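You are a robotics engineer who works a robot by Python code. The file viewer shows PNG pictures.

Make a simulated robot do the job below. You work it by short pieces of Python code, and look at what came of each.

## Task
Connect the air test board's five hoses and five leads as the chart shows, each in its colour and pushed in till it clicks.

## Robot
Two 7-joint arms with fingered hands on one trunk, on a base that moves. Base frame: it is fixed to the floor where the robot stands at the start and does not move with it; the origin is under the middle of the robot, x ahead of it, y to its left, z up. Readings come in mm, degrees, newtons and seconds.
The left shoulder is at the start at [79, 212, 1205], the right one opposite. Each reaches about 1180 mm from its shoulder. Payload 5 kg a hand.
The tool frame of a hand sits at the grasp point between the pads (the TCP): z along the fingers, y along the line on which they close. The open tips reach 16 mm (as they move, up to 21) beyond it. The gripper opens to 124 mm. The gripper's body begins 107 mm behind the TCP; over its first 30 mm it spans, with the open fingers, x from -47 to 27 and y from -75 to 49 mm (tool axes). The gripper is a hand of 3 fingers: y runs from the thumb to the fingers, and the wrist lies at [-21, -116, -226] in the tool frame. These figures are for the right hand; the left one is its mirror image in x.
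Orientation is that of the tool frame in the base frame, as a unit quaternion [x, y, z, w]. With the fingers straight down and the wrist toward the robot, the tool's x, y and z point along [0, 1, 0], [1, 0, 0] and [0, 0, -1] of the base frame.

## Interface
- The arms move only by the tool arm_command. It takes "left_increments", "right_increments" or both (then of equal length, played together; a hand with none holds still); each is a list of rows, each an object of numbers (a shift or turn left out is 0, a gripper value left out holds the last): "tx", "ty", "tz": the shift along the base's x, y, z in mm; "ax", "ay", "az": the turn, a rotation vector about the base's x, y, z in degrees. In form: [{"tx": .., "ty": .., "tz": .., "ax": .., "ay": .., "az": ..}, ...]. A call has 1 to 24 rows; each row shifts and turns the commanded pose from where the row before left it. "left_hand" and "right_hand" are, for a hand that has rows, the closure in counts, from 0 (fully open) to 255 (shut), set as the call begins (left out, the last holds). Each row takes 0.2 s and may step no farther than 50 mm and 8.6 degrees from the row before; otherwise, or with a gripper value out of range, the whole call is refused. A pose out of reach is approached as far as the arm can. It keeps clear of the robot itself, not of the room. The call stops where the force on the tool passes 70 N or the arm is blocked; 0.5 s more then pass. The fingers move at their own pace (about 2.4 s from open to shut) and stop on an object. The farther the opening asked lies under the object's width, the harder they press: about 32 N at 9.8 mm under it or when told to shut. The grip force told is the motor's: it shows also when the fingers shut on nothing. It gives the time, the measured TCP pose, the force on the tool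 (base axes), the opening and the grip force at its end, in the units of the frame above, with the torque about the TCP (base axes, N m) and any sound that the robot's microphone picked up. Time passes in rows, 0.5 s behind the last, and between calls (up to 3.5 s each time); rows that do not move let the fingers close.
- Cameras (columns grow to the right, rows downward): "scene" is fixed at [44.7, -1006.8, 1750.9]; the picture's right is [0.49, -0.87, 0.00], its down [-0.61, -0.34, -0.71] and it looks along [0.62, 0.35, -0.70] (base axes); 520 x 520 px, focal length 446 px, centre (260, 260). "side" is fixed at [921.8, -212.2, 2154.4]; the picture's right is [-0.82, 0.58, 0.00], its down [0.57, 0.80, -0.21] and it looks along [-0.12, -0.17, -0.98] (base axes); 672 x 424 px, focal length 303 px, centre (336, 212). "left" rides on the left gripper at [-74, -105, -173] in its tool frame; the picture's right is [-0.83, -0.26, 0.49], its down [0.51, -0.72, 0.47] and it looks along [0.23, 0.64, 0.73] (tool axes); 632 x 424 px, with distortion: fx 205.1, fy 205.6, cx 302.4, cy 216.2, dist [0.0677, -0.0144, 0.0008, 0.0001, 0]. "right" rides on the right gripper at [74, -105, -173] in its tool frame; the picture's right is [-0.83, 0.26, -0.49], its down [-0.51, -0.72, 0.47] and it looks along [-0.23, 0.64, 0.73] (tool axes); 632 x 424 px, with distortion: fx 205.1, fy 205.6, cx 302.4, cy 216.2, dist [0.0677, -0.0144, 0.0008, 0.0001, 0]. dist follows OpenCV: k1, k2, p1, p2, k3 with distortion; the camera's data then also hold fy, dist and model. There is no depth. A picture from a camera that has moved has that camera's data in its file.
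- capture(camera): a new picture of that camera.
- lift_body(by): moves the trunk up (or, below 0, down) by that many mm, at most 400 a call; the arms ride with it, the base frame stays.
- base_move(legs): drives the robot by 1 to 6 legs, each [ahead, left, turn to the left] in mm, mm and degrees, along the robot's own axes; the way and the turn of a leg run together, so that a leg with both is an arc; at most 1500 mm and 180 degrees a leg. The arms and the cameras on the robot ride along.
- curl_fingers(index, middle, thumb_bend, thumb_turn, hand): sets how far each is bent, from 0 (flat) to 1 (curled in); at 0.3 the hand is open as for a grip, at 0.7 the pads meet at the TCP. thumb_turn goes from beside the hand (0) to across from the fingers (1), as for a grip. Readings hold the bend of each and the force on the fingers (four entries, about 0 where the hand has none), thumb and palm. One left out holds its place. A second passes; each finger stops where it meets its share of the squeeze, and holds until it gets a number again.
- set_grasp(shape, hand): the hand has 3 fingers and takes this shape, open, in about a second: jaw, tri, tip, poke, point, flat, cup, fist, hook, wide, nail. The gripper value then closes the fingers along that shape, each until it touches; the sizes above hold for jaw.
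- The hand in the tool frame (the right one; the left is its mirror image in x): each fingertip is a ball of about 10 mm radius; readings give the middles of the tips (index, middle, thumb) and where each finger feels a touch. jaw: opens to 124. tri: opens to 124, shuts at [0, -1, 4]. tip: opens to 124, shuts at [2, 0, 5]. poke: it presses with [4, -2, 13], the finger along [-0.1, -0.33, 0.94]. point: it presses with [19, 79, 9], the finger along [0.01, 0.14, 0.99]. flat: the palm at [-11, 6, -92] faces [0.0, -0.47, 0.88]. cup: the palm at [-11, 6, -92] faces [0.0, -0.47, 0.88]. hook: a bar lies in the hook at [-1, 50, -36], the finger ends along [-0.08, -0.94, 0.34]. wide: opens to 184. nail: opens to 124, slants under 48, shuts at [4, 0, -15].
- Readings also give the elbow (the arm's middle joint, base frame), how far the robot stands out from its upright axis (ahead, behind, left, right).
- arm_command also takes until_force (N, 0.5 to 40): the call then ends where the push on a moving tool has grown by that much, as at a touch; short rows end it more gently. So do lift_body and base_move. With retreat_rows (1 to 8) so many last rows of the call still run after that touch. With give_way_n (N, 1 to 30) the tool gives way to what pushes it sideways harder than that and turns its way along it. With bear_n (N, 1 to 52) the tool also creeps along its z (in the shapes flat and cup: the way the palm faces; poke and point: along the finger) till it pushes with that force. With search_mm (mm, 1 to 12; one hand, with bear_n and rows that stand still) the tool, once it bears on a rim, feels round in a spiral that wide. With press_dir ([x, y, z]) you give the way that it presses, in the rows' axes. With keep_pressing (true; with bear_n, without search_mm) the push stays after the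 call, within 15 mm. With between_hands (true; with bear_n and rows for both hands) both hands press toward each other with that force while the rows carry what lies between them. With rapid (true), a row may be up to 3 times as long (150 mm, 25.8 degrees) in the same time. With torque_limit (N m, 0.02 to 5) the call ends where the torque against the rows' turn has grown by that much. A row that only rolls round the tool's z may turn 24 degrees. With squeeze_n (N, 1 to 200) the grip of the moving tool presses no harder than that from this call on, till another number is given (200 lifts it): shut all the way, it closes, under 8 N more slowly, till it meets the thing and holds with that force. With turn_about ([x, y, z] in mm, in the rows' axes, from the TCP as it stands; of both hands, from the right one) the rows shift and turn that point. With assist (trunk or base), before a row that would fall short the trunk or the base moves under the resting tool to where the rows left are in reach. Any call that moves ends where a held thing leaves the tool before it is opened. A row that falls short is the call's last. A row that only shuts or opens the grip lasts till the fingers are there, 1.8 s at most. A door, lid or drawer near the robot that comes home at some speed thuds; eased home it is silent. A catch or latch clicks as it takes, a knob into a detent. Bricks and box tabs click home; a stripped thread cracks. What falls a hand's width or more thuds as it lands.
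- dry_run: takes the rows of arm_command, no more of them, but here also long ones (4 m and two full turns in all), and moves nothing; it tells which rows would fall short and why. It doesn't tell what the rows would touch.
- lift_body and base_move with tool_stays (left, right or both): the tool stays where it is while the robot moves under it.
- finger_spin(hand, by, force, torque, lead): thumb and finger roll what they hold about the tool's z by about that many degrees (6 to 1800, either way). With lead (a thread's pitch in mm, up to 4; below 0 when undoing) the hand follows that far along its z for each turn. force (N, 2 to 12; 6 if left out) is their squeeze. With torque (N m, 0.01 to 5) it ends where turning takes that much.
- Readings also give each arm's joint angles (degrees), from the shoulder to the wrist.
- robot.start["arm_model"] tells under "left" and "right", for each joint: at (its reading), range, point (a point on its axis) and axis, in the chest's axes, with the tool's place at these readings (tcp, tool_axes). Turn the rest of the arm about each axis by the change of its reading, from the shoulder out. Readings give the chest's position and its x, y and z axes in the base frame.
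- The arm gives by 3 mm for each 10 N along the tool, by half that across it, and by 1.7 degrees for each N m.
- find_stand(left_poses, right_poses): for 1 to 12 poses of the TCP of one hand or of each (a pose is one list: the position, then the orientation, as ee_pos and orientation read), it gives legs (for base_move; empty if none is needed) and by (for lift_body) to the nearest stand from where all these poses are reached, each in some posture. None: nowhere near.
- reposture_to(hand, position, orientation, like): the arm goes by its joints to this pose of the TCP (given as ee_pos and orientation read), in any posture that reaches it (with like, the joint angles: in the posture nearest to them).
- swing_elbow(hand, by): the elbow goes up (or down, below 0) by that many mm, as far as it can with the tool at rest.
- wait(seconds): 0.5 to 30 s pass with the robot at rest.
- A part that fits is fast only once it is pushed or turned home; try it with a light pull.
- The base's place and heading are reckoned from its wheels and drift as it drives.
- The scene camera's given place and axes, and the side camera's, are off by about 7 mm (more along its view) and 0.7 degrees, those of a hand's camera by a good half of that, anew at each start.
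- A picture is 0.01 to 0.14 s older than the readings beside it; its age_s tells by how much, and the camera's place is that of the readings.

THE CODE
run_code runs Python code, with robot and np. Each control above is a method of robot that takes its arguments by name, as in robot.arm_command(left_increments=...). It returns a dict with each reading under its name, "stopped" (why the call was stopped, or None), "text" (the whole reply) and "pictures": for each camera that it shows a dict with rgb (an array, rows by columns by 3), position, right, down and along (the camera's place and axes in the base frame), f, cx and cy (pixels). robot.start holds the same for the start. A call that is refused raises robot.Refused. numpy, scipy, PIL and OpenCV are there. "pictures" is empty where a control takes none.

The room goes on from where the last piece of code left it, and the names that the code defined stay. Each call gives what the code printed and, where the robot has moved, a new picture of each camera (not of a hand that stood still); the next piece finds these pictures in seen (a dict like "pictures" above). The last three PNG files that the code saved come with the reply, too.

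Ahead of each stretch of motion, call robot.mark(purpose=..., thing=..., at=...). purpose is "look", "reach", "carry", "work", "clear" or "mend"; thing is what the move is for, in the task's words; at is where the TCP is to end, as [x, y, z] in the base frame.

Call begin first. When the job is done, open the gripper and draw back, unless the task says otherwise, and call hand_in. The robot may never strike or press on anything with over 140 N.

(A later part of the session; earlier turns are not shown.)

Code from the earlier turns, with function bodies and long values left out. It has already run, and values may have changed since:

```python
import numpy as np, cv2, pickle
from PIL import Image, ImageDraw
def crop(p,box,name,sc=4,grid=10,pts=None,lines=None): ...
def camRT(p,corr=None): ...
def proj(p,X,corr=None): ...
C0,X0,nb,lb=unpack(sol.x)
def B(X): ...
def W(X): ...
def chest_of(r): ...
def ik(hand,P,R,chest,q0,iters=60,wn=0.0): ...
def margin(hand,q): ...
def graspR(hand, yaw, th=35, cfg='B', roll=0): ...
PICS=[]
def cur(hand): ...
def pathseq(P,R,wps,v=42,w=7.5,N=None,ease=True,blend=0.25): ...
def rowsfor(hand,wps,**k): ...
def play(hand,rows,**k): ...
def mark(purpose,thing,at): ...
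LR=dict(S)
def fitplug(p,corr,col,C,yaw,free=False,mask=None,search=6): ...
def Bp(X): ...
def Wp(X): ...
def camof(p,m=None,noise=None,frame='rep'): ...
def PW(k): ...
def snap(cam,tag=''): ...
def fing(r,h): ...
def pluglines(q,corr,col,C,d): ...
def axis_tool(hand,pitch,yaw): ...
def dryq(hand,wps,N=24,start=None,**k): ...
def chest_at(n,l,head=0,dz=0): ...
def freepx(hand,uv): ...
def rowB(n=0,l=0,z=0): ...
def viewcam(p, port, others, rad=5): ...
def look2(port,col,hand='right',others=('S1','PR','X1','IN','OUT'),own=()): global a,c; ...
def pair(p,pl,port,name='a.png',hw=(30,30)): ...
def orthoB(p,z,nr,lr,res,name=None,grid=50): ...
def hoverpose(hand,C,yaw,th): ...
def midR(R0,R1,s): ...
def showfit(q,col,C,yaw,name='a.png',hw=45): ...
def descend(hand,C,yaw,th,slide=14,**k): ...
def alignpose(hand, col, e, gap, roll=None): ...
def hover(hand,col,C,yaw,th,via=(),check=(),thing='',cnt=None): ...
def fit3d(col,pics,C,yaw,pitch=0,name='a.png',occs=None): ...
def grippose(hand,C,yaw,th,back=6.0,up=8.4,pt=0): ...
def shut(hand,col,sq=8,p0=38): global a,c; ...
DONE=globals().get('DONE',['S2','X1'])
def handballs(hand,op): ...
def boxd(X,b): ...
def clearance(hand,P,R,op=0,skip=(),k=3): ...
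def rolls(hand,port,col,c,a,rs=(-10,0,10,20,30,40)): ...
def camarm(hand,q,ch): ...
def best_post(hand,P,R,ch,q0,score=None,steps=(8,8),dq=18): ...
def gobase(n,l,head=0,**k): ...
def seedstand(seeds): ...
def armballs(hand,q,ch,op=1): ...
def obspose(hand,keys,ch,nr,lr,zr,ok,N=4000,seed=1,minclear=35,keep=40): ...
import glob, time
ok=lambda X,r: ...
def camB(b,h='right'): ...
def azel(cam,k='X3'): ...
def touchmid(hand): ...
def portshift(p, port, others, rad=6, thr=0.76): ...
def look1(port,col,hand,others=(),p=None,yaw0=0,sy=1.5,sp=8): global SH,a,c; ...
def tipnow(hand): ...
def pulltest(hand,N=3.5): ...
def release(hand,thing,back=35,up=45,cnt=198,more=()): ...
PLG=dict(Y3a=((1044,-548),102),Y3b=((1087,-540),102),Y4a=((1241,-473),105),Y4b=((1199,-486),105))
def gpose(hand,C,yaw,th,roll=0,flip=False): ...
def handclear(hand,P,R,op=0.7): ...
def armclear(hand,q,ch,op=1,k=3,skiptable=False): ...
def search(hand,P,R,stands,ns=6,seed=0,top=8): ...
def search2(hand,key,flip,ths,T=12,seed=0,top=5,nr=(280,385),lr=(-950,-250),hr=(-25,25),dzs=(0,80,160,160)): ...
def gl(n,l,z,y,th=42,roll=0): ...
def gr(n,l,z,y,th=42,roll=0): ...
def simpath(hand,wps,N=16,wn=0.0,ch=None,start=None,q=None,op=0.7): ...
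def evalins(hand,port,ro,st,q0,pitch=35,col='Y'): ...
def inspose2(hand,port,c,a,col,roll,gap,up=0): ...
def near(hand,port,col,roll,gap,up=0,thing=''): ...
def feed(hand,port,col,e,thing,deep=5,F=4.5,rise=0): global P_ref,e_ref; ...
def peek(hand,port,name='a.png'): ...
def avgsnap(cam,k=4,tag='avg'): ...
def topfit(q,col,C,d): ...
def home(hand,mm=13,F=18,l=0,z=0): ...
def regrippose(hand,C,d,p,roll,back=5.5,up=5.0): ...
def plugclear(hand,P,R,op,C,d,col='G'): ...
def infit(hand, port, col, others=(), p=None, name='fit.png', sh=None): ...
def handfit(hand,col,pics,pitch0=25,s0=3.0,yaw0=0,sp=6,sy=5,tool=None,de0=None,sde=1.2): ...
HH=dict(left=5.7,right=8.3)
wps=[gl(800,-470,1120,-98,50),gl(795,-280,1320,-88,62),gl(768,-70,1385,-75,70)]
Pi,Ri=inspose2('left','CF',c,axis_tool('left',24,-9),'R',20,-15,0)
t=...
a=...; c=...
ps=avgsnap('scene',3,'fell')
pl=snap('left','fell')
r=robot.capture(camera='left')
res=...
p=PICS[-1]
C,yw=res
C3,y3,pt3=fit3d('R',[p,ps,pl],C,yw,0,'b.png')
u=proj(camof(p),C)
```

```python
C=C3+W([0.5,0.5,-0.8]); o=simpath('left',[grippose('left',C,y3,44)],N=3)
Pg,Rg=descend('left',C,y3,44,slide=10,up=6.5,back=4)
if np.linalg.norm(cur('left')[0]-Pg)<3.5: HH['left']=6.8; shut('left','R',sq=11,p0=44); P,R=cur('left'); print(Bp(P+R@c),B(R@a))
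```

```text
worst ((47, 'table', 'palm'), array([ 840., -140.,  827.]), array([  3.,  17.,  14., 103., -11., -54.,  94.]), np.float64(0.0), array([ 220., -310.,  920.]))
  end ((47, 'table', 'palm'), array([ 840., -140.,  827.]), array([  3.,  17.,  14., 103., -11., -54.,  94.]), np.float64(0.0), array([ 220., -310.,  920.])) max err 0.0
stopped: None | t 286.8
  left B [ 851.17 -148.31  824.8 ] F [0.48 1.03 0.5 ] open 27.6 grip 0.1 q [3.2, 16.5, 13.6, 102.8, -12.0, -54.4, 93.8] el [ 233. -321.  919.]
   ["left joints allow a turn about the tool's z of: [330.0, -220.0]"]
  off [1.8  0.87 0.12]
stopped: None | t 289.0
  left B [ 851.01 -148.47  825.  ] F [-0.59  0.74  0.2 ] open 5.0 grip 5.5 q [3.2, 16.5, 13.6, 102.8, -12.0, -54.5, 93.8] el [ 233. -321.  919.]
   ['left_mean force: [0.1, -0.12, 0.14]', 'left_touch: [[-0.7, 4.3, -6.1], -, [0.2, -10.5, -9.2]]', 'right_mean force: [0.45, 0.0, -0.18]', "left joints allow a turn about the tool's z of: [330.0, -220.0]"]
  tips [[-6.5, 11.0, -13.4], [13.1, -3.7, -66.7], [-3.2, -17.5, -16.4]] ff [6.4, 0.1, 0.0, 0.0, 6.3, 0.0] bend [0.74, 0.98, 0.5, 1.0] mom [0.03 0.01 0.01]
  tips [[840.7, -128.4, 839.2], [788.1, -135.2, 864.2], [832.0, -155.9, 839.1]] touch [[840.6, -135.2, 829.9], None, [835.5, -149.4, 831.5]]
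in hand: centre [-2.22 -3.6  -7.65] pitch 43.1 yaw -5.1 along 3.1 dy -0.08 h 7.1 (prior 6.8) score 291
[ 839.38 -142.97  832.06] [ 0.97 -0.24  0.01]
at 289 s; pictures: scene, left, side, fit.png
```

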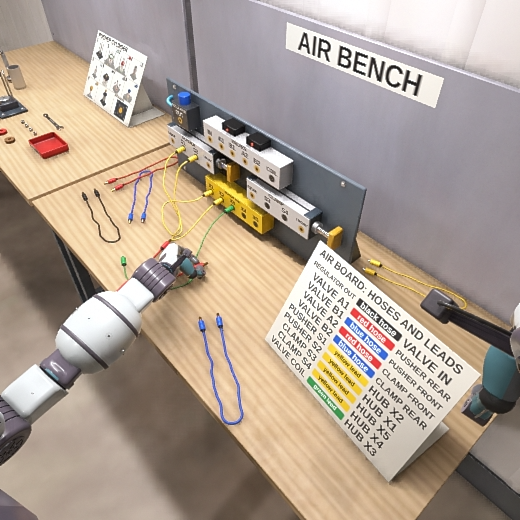

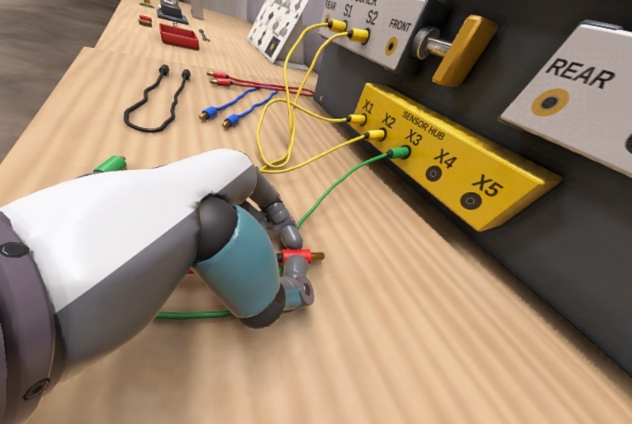

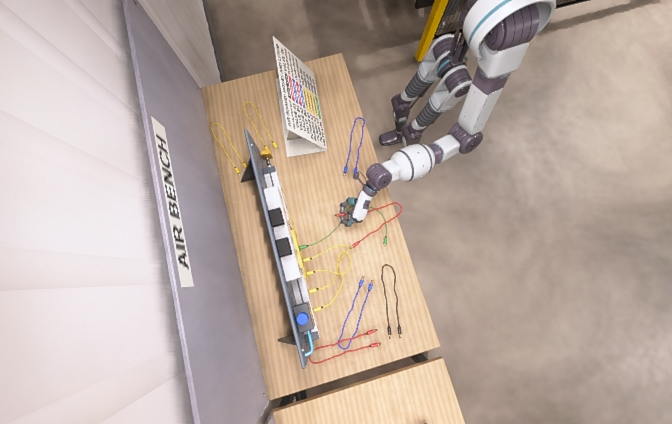

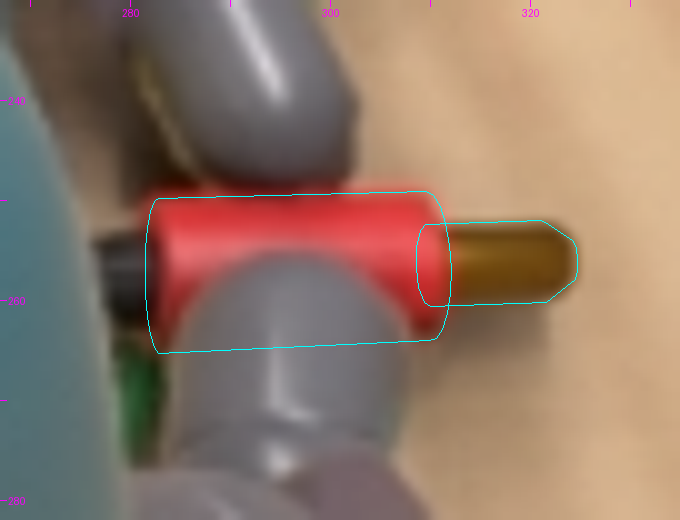

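```python
ae=axis_tool('left',31,-4)
for ro in (0,10,20,28):
    Pi,Ri=inspose2('left','CF',c,ae,'R',ro,-15,0); print(ro,clearance('left',Pi,Ri,0,k=3),handclear('left',Pi,Ri,0))
P,R=cur('left'); Pi,Ri=inspose2('left','CF',c,ae,'R',20,28,0)
wps=[(P+W([6,-4,35]),R),(Pi+W([-70,50,-25]),midR(R,Ri,0.7)),(Pi-nb*22,Ri),(Pi,Ri)]
t=dryq('left',wps+[(Pi+nb*48,Ri)]); print(t); o=simpath('left',wps+[(Pi+nb*43,Ri)],op=0); print(armclear('left',o[-1][2],chest_of(LR),0,5))
if 'every' in t:
    mark('carry','red hose to clamp front',Pi)
    r=play('left',rowsfor('left',wps,v=26),squeeze_n=24); fing(r,'left'); print(r.get('left_touch'))
    a=ae; e=look1('CF','R','left',('S4','S3','CR'),yaw0=-4,sy=3)
```

```text
0 [(5.3, 'clamp', 'index'), (10.6, 'pad2', 'thumb'), (45.8, 'valves', 'index')] (5, 'clamp', 'index')
10 [(5.3, 'clamp', 'index'), (10.6, 'pad2', 'thumb'), (43.1, 'valves', 'index')] (5, 'clamp', 'index')
20 [(5.3, 'clamp', 'index'), (10.6, 'pad2', 'thumb'), (41.7, 'valves', 'index')] (5, 'clamp', 'index')
28 [(5.3, 'clamp', 'index'), (10.6, 'pad2', 'thumb'), (42.3, 'valves', 'index')] (5, 'clamp', 'index')
every row is in reach
  worst ((5, 'clamp', 'index'), array([1038., -339.,  973.]), array([ 40.,   3.,   3.,  88., -18., -96.,  98.]), np.float64(0.0), array([ 515., -425.,  994.]))
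  end ((5, 'clamp', 'index'), array([1038., -339.,  973.]), array([ 40.,   3.,   3.,  88., -18., -96.,  98.]), np.float64(0.0), array([ 515., -425.,  994.])) max err 0.0
[(9, 'clamp', 'index'), (15, 'pad2', 'thumb'), (48, 'valves', 'index'), (58, 'chart', 'wrist'), (59, 'plate', 'index')]
stopped: None | t 292.3
  left B [1001.47 -348.68  972.2 ] F [-0.62 -0.33 -0.8 ] open 3.8 grip 10.8 q [35.7, 11.4, -4.4, 95.7, -9.4, -100.5, 106.0] el [ 484. -370.  976.]
   ['left_touch: [[-1.2, 4.8, -6.0], -, [-2.9, -9.2, -8.7]]', "left joints allow a turn about the tool's z of: [120.0, -140.0]"]
  tips [[-6.0, 11.0, -12.7], [13.7, -3.2, -72.1], [-2.6, -16.4, -16.3]] ff [10.8, 0.0, 0.0, 0.0, 10.0, 0.0] bend [0.74, 1.0, 0.5, 1.0] mom [-0.02  0.    0.02]
[[-1.2, 4.8, -6.0], None, [-2.9, -9.2, -8.7]]
in hand: centre [-3.05 -3.17 -7.81] pitch 22.4 yaw -5.6 along 1.4 dy -0.34 h 6.7 (prior 6.8) score 477
  board shift [-0.94 -0.74  0.02] {'CF': [-0.0, 0.0], 'S4': [-0.0, -0.0], 'S3': [-0.1, -0.2], 'CR': [-0.1, 0.1]}
  touch mid [-2.05 -2.2  -7.35] tip - port [-28.12   0.95   3.98] aim left 1.4 up 8.9 ray [ 0.22  0.18 -0.96]
at 292 s; pictures: scene, left, side, fit.png
```

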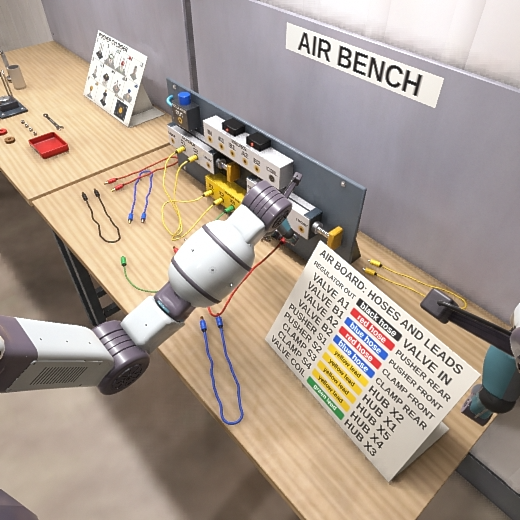

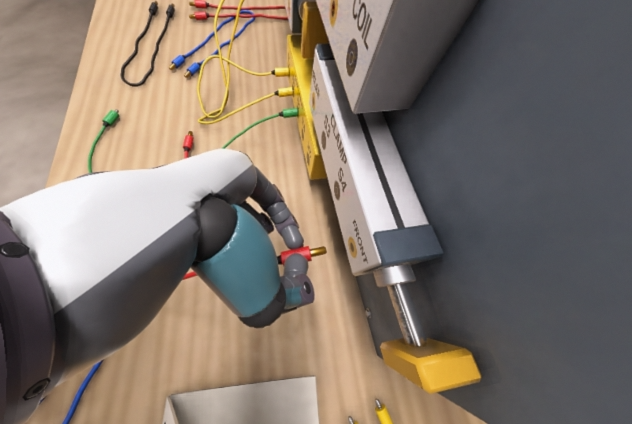

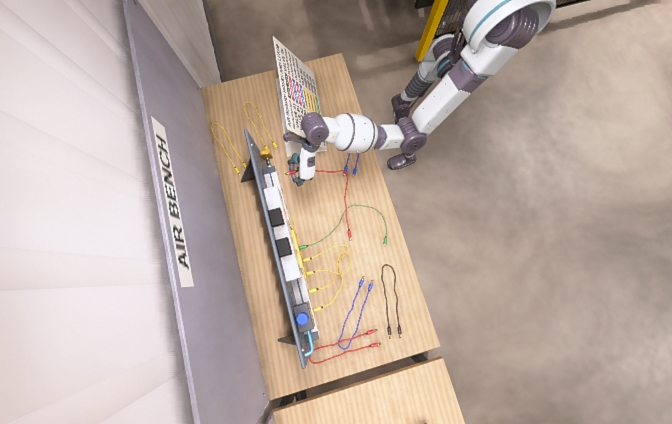

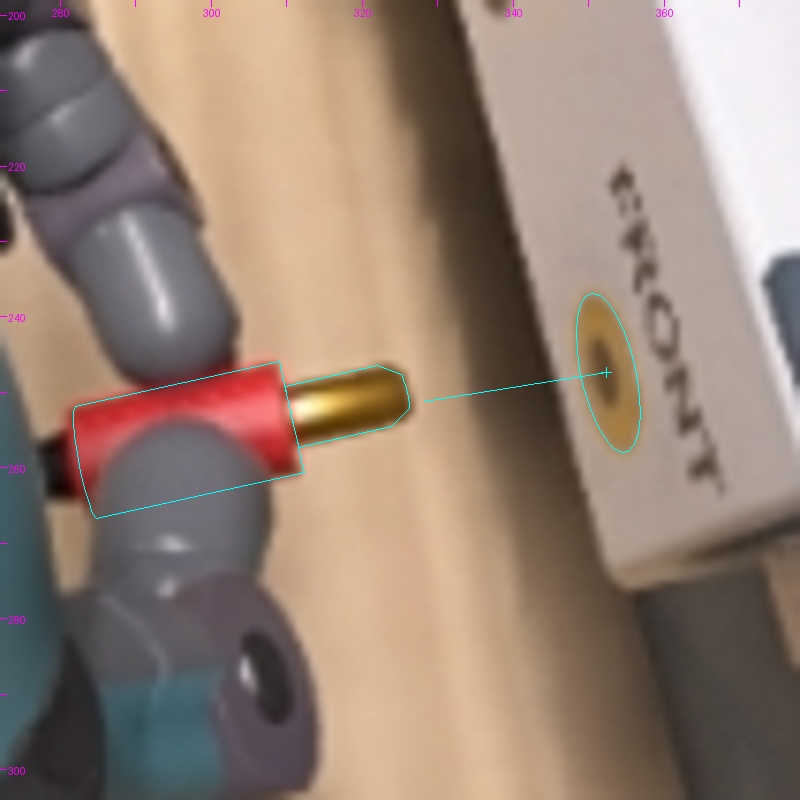

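```python
Pi,Ri=inspose2('left','CF',c,a,'R',20,6,-1); print(dryq('left',[(Pi,Ri),(Pi+nb*28,Ri)]),clearance('left',Pi+nb*21,Ri,0,k=4)); o=simpath('left',[(Pi,Ri),(Pi+nb*21,Ri)],N=4,op=0); print(armclear('left',o[-1][2],chest_of(LR),0,5))
r=near('left','CF','R',20,6,-1,'red hose into clamp front'); e=look1('CF','R','left',('S4','S3','CR'),yaw0=-5,sy=2.5)
pr=snap('right','CF'); q=camof(pr); P,R=cur('left'); u=proj(q,PW('CF')-15*nb); print(u,Bp(camRT(q)[1])); crop(pr,(u[0]-25,u[1]-25,u[0]+25,u[1]+25),'a.png',14,lines=pluglines(q,None,'R',P+R@c,R@a),pts=[proj(q,PW('CF'))])
```

```text
every row is in reach [(2.8, 'clamp', 'thumb'), (7.1, 'pad2', 'thumb'), (29.1, 'valves', 'index'), (42.0, 'plate', 'cam')]
  worst ((3, 'clamp', 'thumb'), array([1036., -340.,  973.]), array([  45.,   11.,   -6.,   82.,   -8., -105.,  102.]), np.float64(0.0), array([ 542., -368., 1026.]))
  end ((3, 'clamp', 'thumb'), array([1036., -340.,  973.]), array([  45.,   11.,   -6.,   82.,   -8., -105.,  102.]), np.float64(0.0), array([ 542., -368., 1026.])) max err 0.0
[(6, 'clamp', 'thumb'), (10, 'pad2', 'thumb'), (33, 'valves', 'index'), (40, 'plate', 'cam'), (68, 'chart', 'wrist')]
stopped: None | t 294.5
  left B [1022.44 -347.23  972.8 ] F [ 0.03  1.08 -0.8 ] open 3.5 grip 10.3 q [43.1, 11.1, -5.2, 86.2, -7.9, -107.0, 101.6] el [ 535. -372. 1014.]
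   ['left_touch: [[-1.1, 5.7, -5.8], -, [-1.9, -8.9, -8.1]]', "left joints allow a turn about the tool's z of: [280.0, -120.0]"]
in hand: centre [-3.1  -3.3  -7.52] pitch 21.2 yaw -3.5 along 1.4 dy -0.51 h 6.9 (prior 6.8) score 476
  no ports
  touch mid [-1.5  -1.6  -6.95] tip - port [-6.08  2.22 -0.16] aim left 2.7 up -0.5 ray [ 0.06  0.17 -0.98]
[118.3  106.54] [ 605.25 -871.5  1496.98]
at 296 s; pictures: scene, left, side, fit.png, a.png
```

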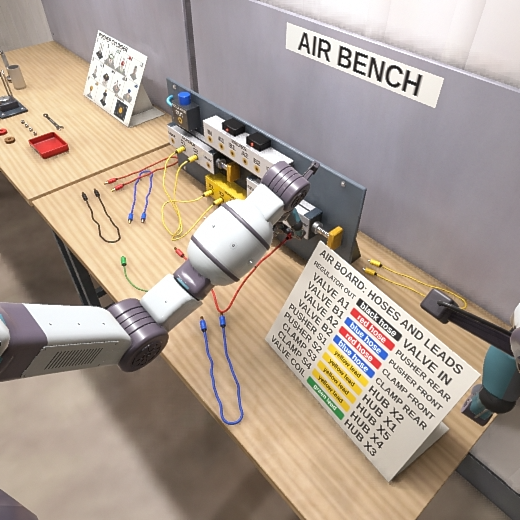

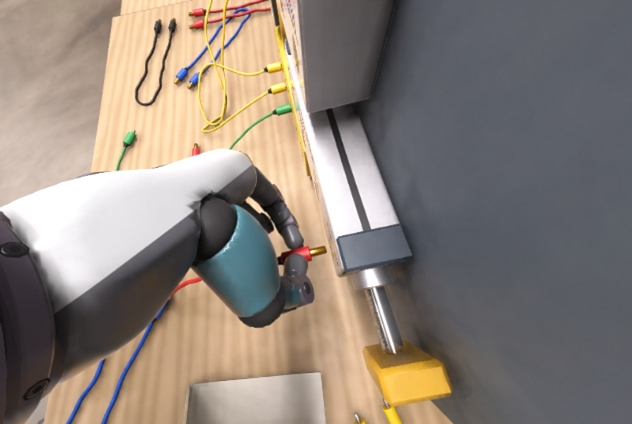

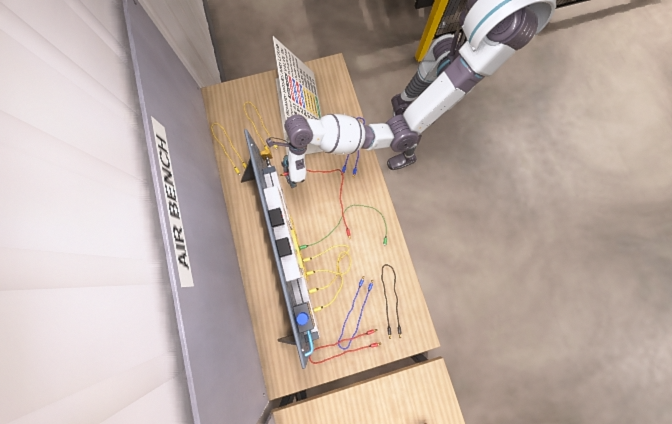

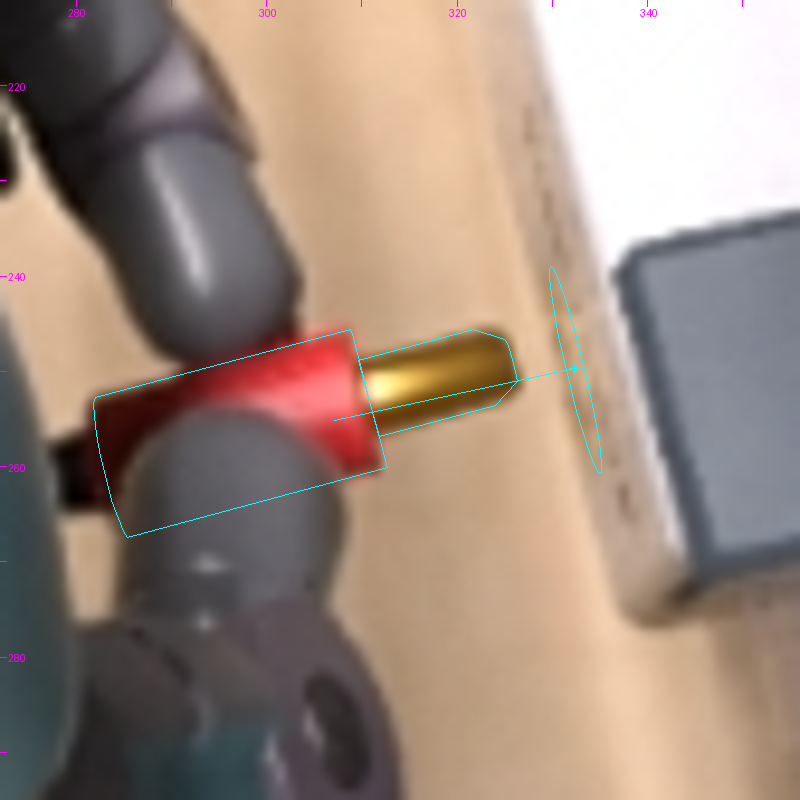

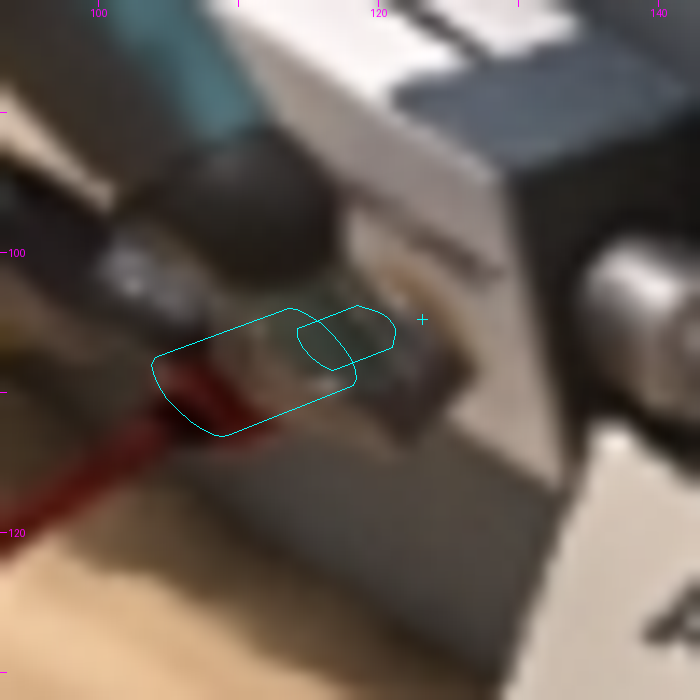

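```python
lp=[p_ for p_ in PICS if p_['cam']=='left' and p_['tag']=='CF']; p1,p2=lp[-2],lp[-1]
def planeshift(p1,sh1,p2,z,nr,lr,res=0.4):
    A=[np.array(orthoB(p_,z,nr,lr,res,None,10000)) for p_ in (p1,p2)]
    g=[cv2.GaussianBlur(cv2.cvtColor(x,cv2.COLOR_RGB2GRAY).astype(np.float32),(0,0),2) for x in A]
    g=[np.hypot(cv2.Sobel(x,cv2.CV_32F,1,0),cv2.Sobel(x,cv2.CV_32F,0,1)) for x in g]; m=int(9/res)
    cc=cv2.matchTemplate(np.sqrt(g[1]),np.sqrt(g[0])[m:-m,m:-m],cv2.TM_CCOEFF_NORMED); i,j=np.unravel_index(cc.argmax(),cc.shape)
    Image.fromarray(np.hstack(A)).save('a.png'); return B(sh1)[:2]+np.array([-(i-m)*res,-(j-m)*res]),cc.max()
for z in (1012,1018,1024,1030): print(z,planeshift(p1,W([-0.94,-0.74,0]),p2,z,(1038,1112),(-382,-310)))
```

```text
1012 (array([-7.34,  0.06]), np.float32(0.7680086))
1018 (array([-5.34,  0.46]), np.float32(0.8121667))
1024 (array([-2.94,  0.46]), np.float32(0.84565485))
1030 (array([-0.94,  0.46]), np.float32(0.873189))
at 296 s; pictures: a.png
```

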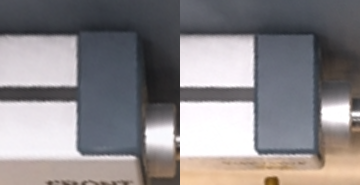

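```python
e=np.array([-5.2,1.8,-0.2]); r=feed('left','CF','R',e,'red hose into clamp front',deep=9,F=4); fing(r,'left'); peek('left','CF')
```

```text
stopped: stopped in row 10 (left hand): the force on the tool changed by as much as was asked; the commanded pose now lies on the row's line, as far along as the tool got | t 298.1
  left B [1032.6  -350.02  973.  ] F [0.37 1.62 0.4 ] open 2.4 grip 20.4 q [44.7, 13.6, -8.9, 84.2, -4.1, -106.6, 105.1] el [ 542. -354. 1022.]
   ['left_touch: [[-5.1, 4.8, -4.9], -, [-1.3, -8.4, -7.3]]', "left joints allow a turn about the tool's z of: [120.0, -20.0]", "stopped in row 10 (left hand): the force on the tool changed by as much as was asked; the commanded pose now lies on the row's line, as far along as the tool got"]
  tip at [ 4.97 -0.99  0.  ]
  tips [[-9.6, 11.6, -13.5], [13.7, -3.2, -72.1], [-2.8, -14.7, -15.9]] ff [20.3, 0.0, 0.1, 0.1, 18.1, 0.0] bend [0.74, 1.0, 0.5, 1.0] mom [-0.03  0.02  0.02]
at 298 s; pictures: scene, left, side, a.png
```

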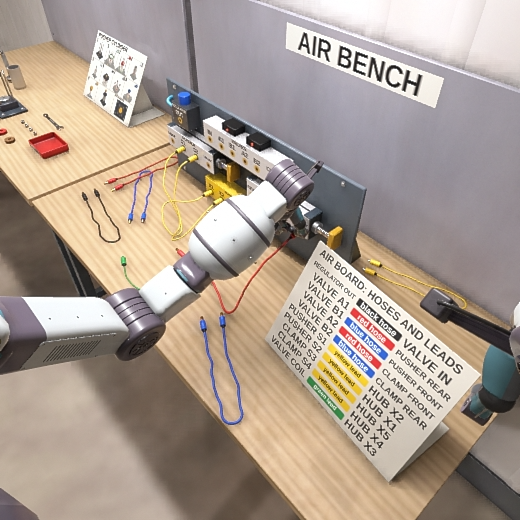

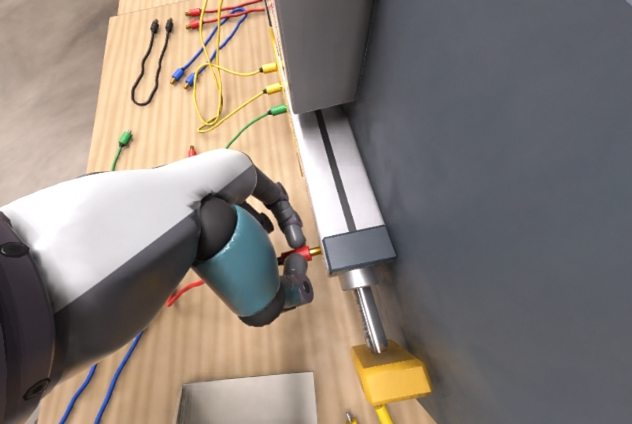

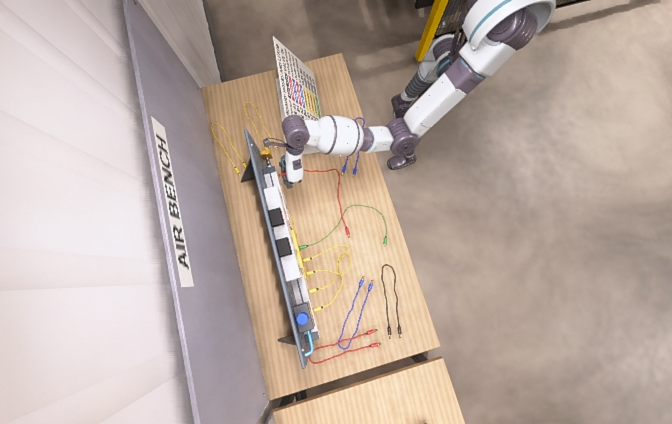

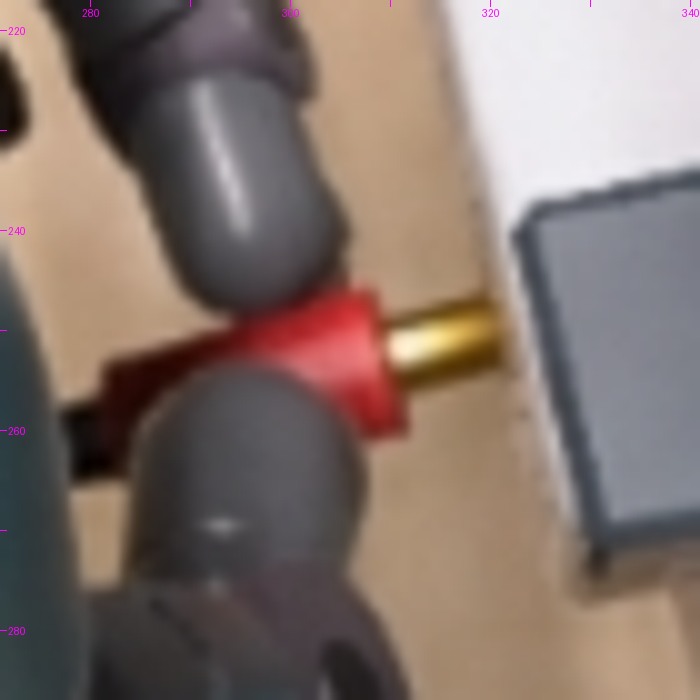

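```python
r=play('left',[rowB(1.0,0.1,0.2)]*4+[rowB(1.2,-0.1,0)]*4,until_force=13,squeeze_n=200,left_hand=255); print('tip at',tipnow('left')); fing(r,'left'); peek('left','CF')
```

```text
stopped: None | t 300.1
  left B [1038.02 -349.11  974.6 ] F [-8.48 -0.11 -1.  ] open 1.3 grip 31.4 q [45.4, 13.4, -9.0, 83.0, -4.1, -106.1, 104.8] el [ 546. -356. 1026.]
   ['left_touch: [[0.2, 5.1, -4.8], -, [0.0, -9.1, -7.2]]', "left joints allow a turn about the tool's z of: [120.0, -20.0]"]
tip at [10.38 -0.08  1.6 ]
  tips [[-6.5, 11.0, -12.5], [12.9, -2.7, -70.8], [-2.1, -14.9, -16.9]] ff [30.5, 0.0, 0.1, 0.1, 32.8, 0.0] bend [0.74, 1.0, 0.5, 1.0] mom [-0.02 -0.11 -0.06]
at 300 s; pictures: scene, left, side, a.png
```

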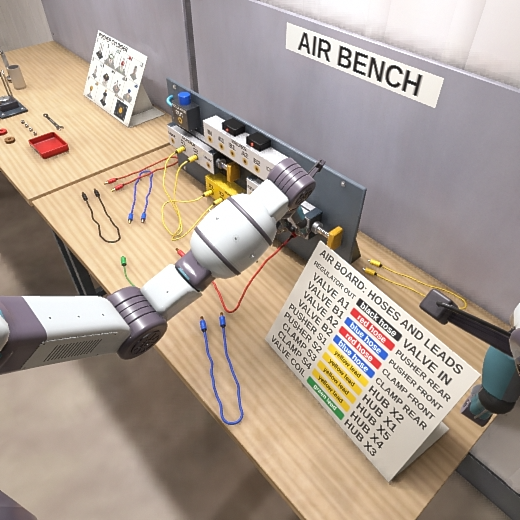

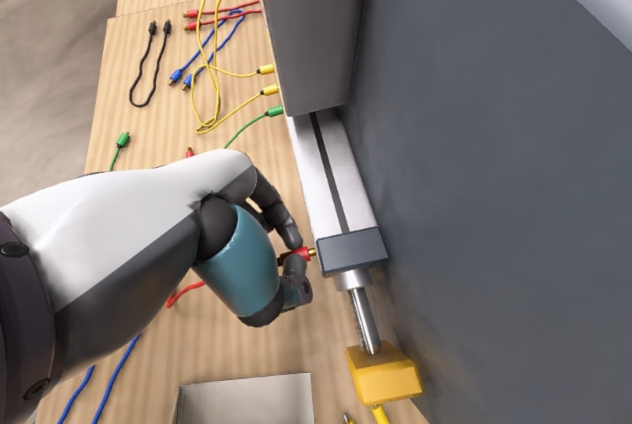

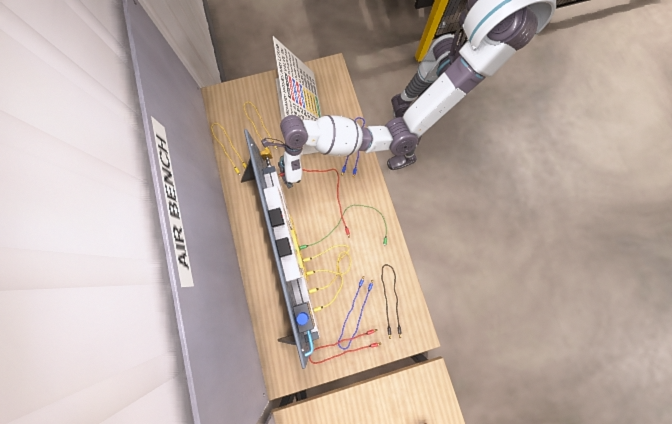

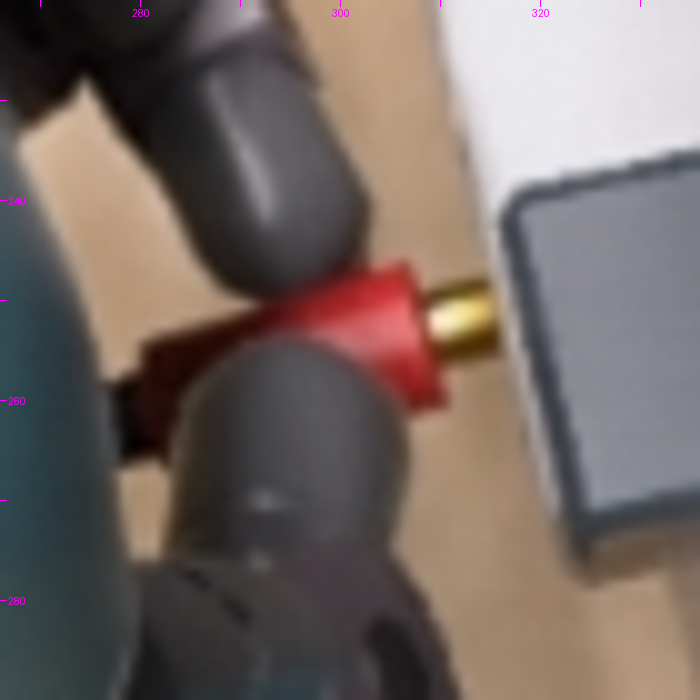

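```python
r=play('left',[rowB(1.3,-0.1,-0.05)]*9,until_force=14); print('tip at',tipnow('left')); fing(r,'left'); peek('left','CF')
```

```text
stopped: None | t 302.2
  left B [1045.96 -348.99  975.3 ] F [-16.5    0.59   2.6 ] open 1.6 grip 32.6 q [46.5, 13.1, -9.0, 81.0, -4.4, -105.1, 104.8] el [ 554. -359. 1032.]
   ['left_touch: [[-0.1, 5.1, -4.6], -, [-0.4, -9.3, -7.0]]', "left joints allow a turn about the tool's z of: [120.0, -110.0]", 'heard: snap']
tip at [18.32  0.04  2.3 ]
  tips [[-5.5, 11.4, -12.5], [12.9, -2.7, -70.8], [-0.9, -15.2, -15.5]] ff [30.5, 0.1, 0.1, 0.1, 32.0, 0.0] bend [0.74, 1.0, 0.5, 1.0] mom [-0.01 -0.09 -0.02]
at 302 s; pictures: scene, left, side, a.png
```

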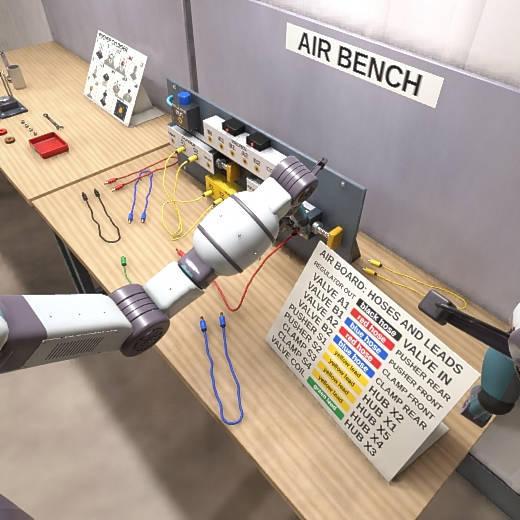

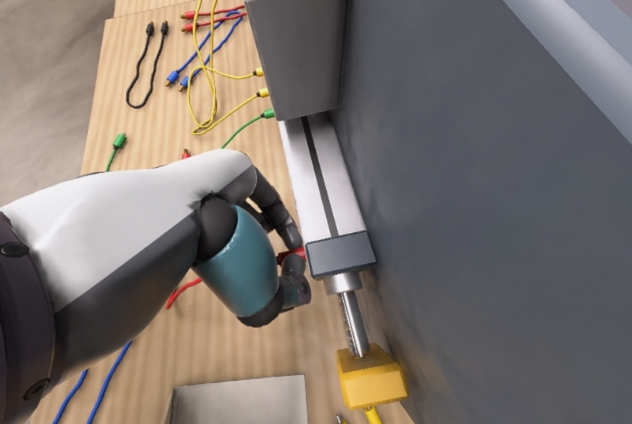

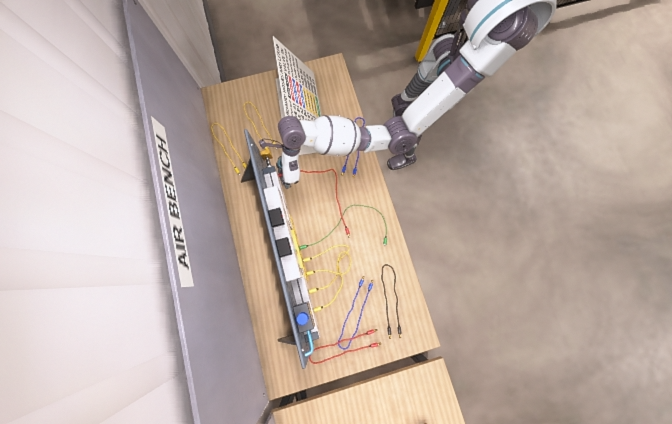

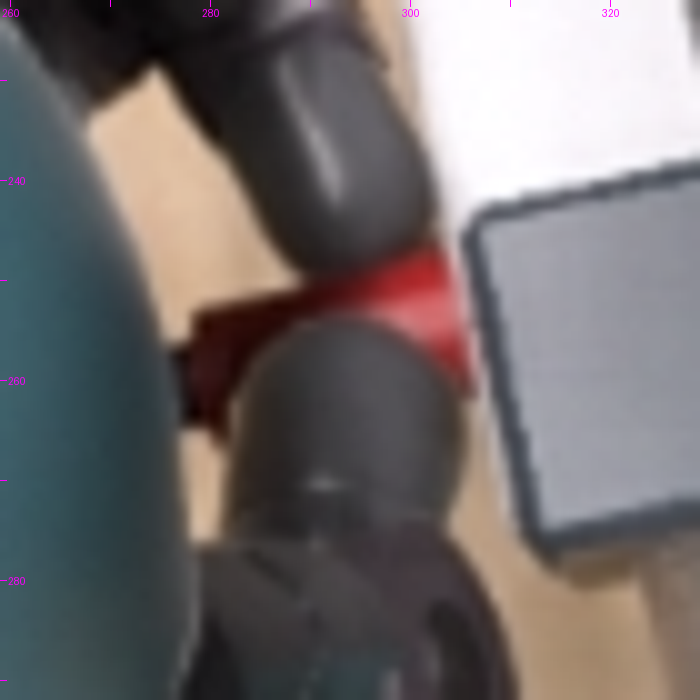

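```python
def pulltest(hand,N=3.5,k=0.48):
    F=-B(LR[hand+'_force'])[0]; d=k*(max(F,-2)+N)+0.5; n=int(np.ceil(d/1.3))
    r=play(hand,[rowB(-d/n)]*n,until_force=float(max(2,F+N+1.5))); f=B(r[hand+'_force'])[0]; ok=f>1.8 or (bool(r['stopped']) and 'force' in r['stopped']); print('  PULL held' if ok else '  PULL ?',f); return ok
if pulltest('left'):
    DONE.append('CF'); r=release('left','red hose in clamp front',back=70,up=60,cnt=202)
    pd_=avgsnap('side',3,'afterCF'); ps=avgsnap('scene',3,'afterCF'); pl=snap('left','afterCF'); orthoB(pd_,827,(580,1300),(-900,500),1.2,'b.png')
```

```text
stopped: None | t 304.2
  left B [1044.92 -349.36  975.6 ] F [7.22 2.1  3.  ] open 1.1 grip 32.7 q [46.0, 13.1, -8.9, 82.0, -4.5, -105.5, 104.8] el [ 552. -358. 1027.]
   ['left_touch: [[-2.5, 5.3, -5.8], -, [-0.5, -7.5, -8.5]]', "left joints allow a turn about the tool's z of: [120.0, -20.0]"]
  PULL held 7.218651194885397
stopped: None | t 309.7
  left B [ 946.5  -334.21 1027.7 ] F [ 0.15  0.48 -0.4 ] open 27.7 grip 0.1 q [38.9, 3.9, 5.9, 101.4, -19.2, -115.0, 87.5] el [ 511. -429.  989.]
   ["left joints allow a turn about the tool's z of: [300.0, -140.0]"]
at 310 s; pictures: scene, left, side, b.png
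```

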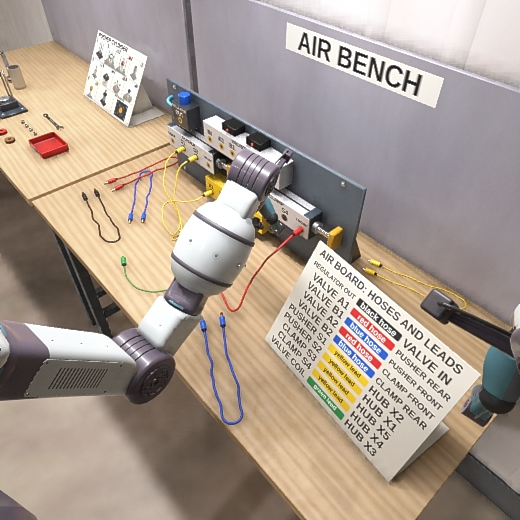

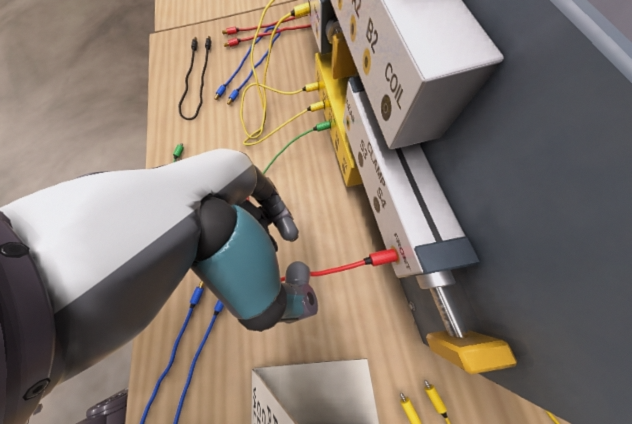

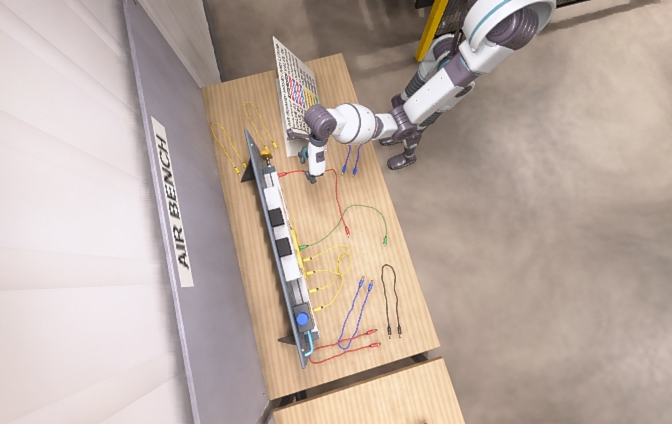

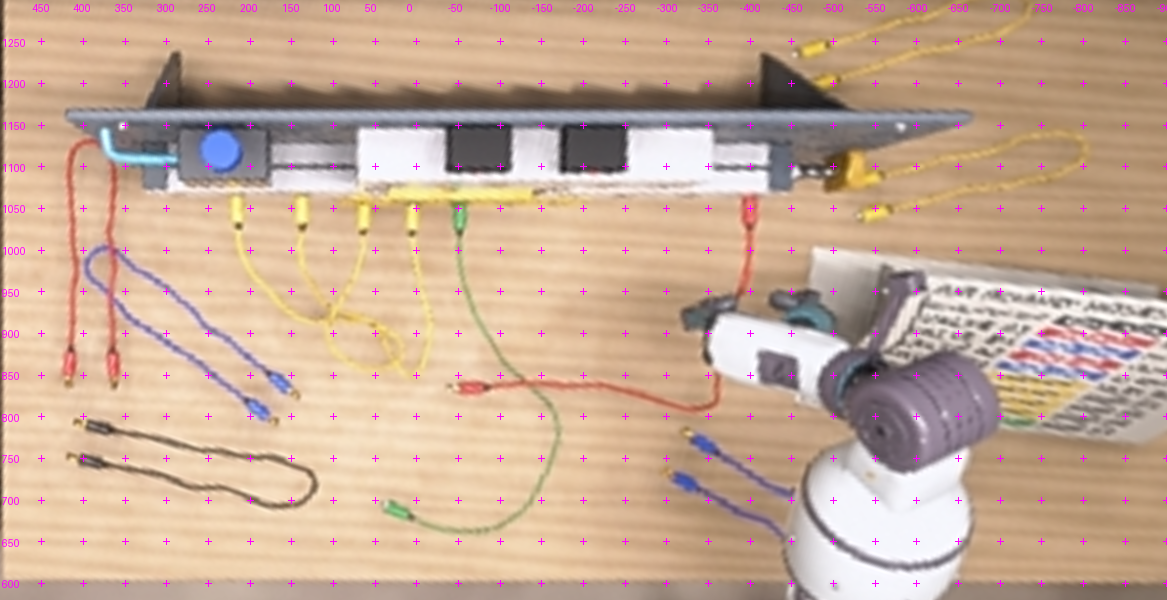

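```python
pulltest.__defaults__=(3.5,0.40)
q=camof(pd_); ps_q=camof(ps); plq=camof(pl)
for k,(nl,yw) in PLG.items():
    C=Wp([*nl,827.5]); out=[k]
    for qq in (q,ps_q,plq):
        u=proj(qq,C); H_,W_=qq['rgb'].shape[:2]
        if 8<u[0]<W_-8 and 8<u[1]<H_-8:
            C2,y2,s=fitplug(qq,None,'Y',C,yw,search=9); out.append((qq['cam'],np.round(Bp(C2)[:2],1).tolist(),round(y2),round(s,2)))
    print(out)
def gf(n,l,z,py,th=28): return (Wp([n,l,z]),graspR('right',py+180,-th))
def evalpath(hand,st,q0,keys,N=14):
    ch_=chest_at(*st); q=np.array(q0,float); q,e=ik(hand,*keys[0],ch_,q,40,0.0)
    if e>1: return -999,None,None
    qs=[q]; worst=(999,); 
    for p_,r_ in [keys[0]]+pathseq(*keys[0],keys[1:],N=N,ease=False):
        q,e=ik(hand,p_,r_,ch_,q,14,0.0); cl=[x for x in armclear(hand,q,ch_,0.7,4,True) if x[2] not in('index','thumb','middle','palm','cam')]; cl=cl[0] if cl else (99,'','')
        ca=camarm(hand,q,ch_); sc=min(cl[0],4*margin(hand,q)-5*e,99 if ca[0]<-20 else (ca[1]-70)*2.5); qs.append(q)
        if sc<worst[0]: worst=(sc,np.round(Bp(p_)).tolist(),np.round(q).tolist(),cl,ca)
    return worst[0],worst,qs
K3=[gpose('right',Wp([1087,-540,827.5]),102,-28,0,True),gf(1087,-545,1000,102),gf(1070,-520,1300,108,50),gf(1020,-450,1530,120,75),gf(930,-290,1520,130,75),gf(900,-280,1380,135,65),gf(760,-240,1130,130,45),gf(720,-70,830,125,28)]
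t0=time.time(); res_=[]
for st in [(n_,l_,h_,158) for n_ in (300,380) for l_ in (-350,-500,-660) for h_ in (0,20)]:
    best=None
    for q0 in ([-50,134,17,76,-17,70,-17],[112,59,-124,78,-45,79,1],[30,110,-60,80,-30,75,-10]):
        s_,w_,qs=evalpath('right',st,q0,K3)
        if best is None or s_>best[0]: best=(s_,w_,qs)
    print(st,round(best[0]),None if best[2] is None else np.round(best[2][0]).tolist(),best[1][1:] if best[1] else '')
print(time.time()-t0)
```

```text
['Y3a', ('side', [1046.9, -552.9], 107, np.float64(0.83)), ('scene', [1049.3, -560.0], 87, np.float64(0.82)), ('left', [1043.9, -549.4], 103, np.float64(0.98))]
['Y3b', ('side', [1087.4, -523.1], 92, np.float64(0.54)), ('scene', [1092.0, -527.8], 101, np.float64(0.0)), ('left', [1084.8, -539.9], 103, np.float64(0.97))]
numpy/lib/_function_base_impl.py:3065: RuntimeWarning: invalid value encountered in divide
  c /= stddev[:, None]
numpy/lib/_function_base_impl.py:3066: RuntimeWarning: invalid value encountered in divide
  c /= stddev[None, :]
['Y4a', ('side', [1242.4, -477.6], 108, np.float64(0.91)), ('scene', [1240.7, -479.8], 99, np.float64(0.66)), ('left', [1230.7, -433.5], -39, np.float64(nan))]
['Y4b', ('side', [1202.9, -493.0], 97, np.float64(0.83)), ('scene', [1200.9, -490.2], 101, np.float64(0.78)), ('left', [1195.5, -497.6], 125, np.float64(0.38))]
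(300, -350, 0, 158) -773 [106.0, 16.0, -120.0, 33.0, -44.0, 100.0, -11.0] ([1020.0, -448.0, 1519.0], [139.0, 18.0, -102.0, 34.0, 9.0, 115.0, 12.0], (13, 'wall', 'fore0'), (13, 107))
(300, -350, 20, 158) -394 [72.0, 44.0, -41.0, 57.0, -92.0, 115.0, 5.0] ([1020.0, -448.0, 1519.0], [138.0, 53.0, -90.0, 62.0, 1.0, 115.0, 23.0], (26, 'wall', 'fore0'), (30, 103))
(300, -500, 0, 158) -445 [90.0, 4.0, -54.0, 29.0, -103.0, 113.0, 1.0] ([1020.0, -448.0, 1519.0], [134.0, 9.0, -84.0, 36.0, -1.0, 115.0, 20.0], (25, 'wall', 'fore0'), (25, 105))
(300, -500, 20, 158) -101 [110.0, 38.0, -120.0, 57.0, -39.0, 85.0, 2.0] ([1020.0, -448.0, 1519.0], [141.0, 42.0, -99.0, 63.0, 4.0, 115.0, 18.0], (32, 'wall', 'fore0'), (22, 105))
(300, -660, 0, 158) -999 None 
(300, -660, 20, 158) -522 [81.0, 19.0, -43.0, 48.0, -99.0, 111.0, 19.0] ([720.0, -70.0, 830.0], [94.0, -23.0, -92.0, 19.0, -66.0, 92.0, 21.0], (52, 'clamp', 'fore0'), (14, 107))
(380, -350, 0, 158) -250 [80.0, 28.0, -56.0, 61.0, -92.0, 115.0, 9.0] ([1020.0, -448.0, 1519.0], [133.0, 33.0, -83.0, 67.0, 2.0, 115.0, 23.0], (30, 'wall', 'fore0'), (30, 103))
(380, -350, 20, 158) -123 [113.0, 57.0, -124.0, 76.0, -46.0, 81.0, 0.0] ([1020.0, -448.0, 1519.0], [150.0, 61.0, -105.0, 82.0, 6.0, 115.0, 19.0], (32, 'wall', 'fore0'), (24, 105))
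(380, -500, 0, 158) -49 [79.0, 15.0, -51.0, 59.0, -99.0, 115.0, 18.0] ([1046.0, -486.0, 1410.0], [118.0, 23.0, -63.0, 70.0, -25.0, 115.0, 35.0], (27, 'wall', 'fore0'), (48, 96))
(380, -500, 20, 158) 27 [112.0, 45.0, -121.0, 76.0, -43.0, 76.0, 9.0] ([1020.0, -448.0, 1519.0], [144.0, 50.0, -99.0, 81.0, 5.0, 108.0, 19.0], (32, 'wall', 'fore0'), (21, 106))
(380, -660, 0, 158) -999 None 
(380, -660, 20, 158) -67 [71.0, 25.0, -42.0, 69.0, -95.0, 109.0, 31.0] ([1084.0, -538.0, 823.0], [71.0, 25.0, -42.0, 69.0, -95.0, 109.0, 31.0], (-67, 'chart', 'elbow'), (40, 100))
4.288859605789185
at 310 s; pictures: none, as the robot has not moved
```

```python
PLG['Y3a']=((1044,-549),103); PLG['Y3b']=((1085,-540),103); PLG['Y4a']=((1241,-476),105); PLG['Y4b']=((1200,-489),102)
def keys3(v):
    return [gpose('right',Wp([1085,-540,827.5]),103,-v[0],0,True),gf(1085,-545,960,103,v[0]),gf(1070,-520,1250,v[1],v[2]),gf(1010,-440,1510,v[3],v[4]),gf(930,-280,1500,v[5],v[6]),gf(900,-275,1370,v[5],v[6]-8),gf(770,-240,1130,v[7],v[8]),gf(720,-80,830,v[9],v[0])]
g=np.random.default_rng(0); t0=time.time()
lo=np.array([22,40,30,10,50,10,50,20,30,40, 300,-680,-10]); hi=np.array([40,125,65,125,90,125,90,140,65,150, 385,-330,25])
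def sc3(v,q0): return evalpath('right',(v[10],v[11],v[12],158),q0,keys3(v),N=12)
pop=[]
for q0 in ([112,45,-121,76,-43,76,9],[-50,134,17,76,-17,70,-17],[100,50,-100,76,-60,80,9]):
    v=np.array([30,90,45,65,70,60,70,70,45,90,380,-480,18.]); s_,w_,qs=sc3(v,q0); pop.append((s_,v,qs[0] if qs else q0,w_)); print(round(s_),w_)
while time.time()-t0<45:
    pop.sort(key=lambda t:-t[0]); b=pop[int(g.integers(min(4,len(pop))))]
    v=np.clip(b[1]+g.normal(size=13)*(hi-lo)*0.08,lo,hi); s_,w_,qs=sc3(v,np.array(b[2])+g.normal(size=7)*6)
    if qs: pop.append((s_,v,qs[0],w_))
pop.sort(key=lambda t:-t[0])
for b in pop[:4]: print(round(b[0]),np.round(b[1]),np.round(b[2]),b[3][1:])
```

```text
23 (np.float64(22.785973476394418), [799.0, -248.0, 1184.0], [152.0, 40.0, -127.0, 138.0, -38.0, 7.0, 69.0], (249, 'plate', 'fore0'), (-27, 104))
-1663 (np.float64(-1662.6347097815064), [720.0, -80.0, 830.0], [-58.0, 147.0, 42.0, 109.0, -7.0, 9.0, 27.0], (-51, 'chart', 'fore60'), (-32, 103))
23 (np.float64(22.808286579161972), [799.0, -248.0, 1184.0], [140.0, 45.0, -114.0, 138.0, -72.0, 16.0, 101.0], (242, 'plate', 'fore110'), (-8, 107))
46 [  22.   69.   36.   93.   60.   83.   77.   88.   33.  100.  356. -381.    0.] [ 108.   25. -114.   58.  -54.   91.    5.] ([1084.0, -544.0, 957.0], [118.0, 31.0, -112.0, 69.0, -51.0, 96.0, 13.0], (46, 'wall', 'fore0'), (2, 108))
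46 [  22.   75.   36.   80.   59.   94.   75.   77.   32.   93.  348. -368.    3.] [ 107.   29. -113.   58.  -55.   92.    5.] ([1084.0, -544.0, 957.0], [117.0, 35.0, -111.0, 69.0, -52.0, 97.0, 12.0], (46, 'wall', 'fore0'), (2, 108))
46 [  22.   74.   36.   89.   54.   93.   79.   87.   34.   91.  360. -415.    5.] [ 110.   30. -117.   63.  -51.   87.    9.] ([1084.0, -544.0, 957.0], [120.0, 36.0, -115.0, 74.0, -48.0, 92.0, 15.0], (46, 'wall', 'fore0'), (5, 107))
46 [  22.   72.   39.   88.   50.   83.   75.   84.   37.   95.  362. -451.   12.] [ 114.   35. -124.   69.  -45.   81.    9.] ([1084.0, -544.0, 957.0], [125.0, 41.0, -123.0, 79.0, -43.0, 86.0, 16.0], (46, 'wall', 'fore0'), (1, 108))
at 310 s; pictures: none, as the robot has not moved
```

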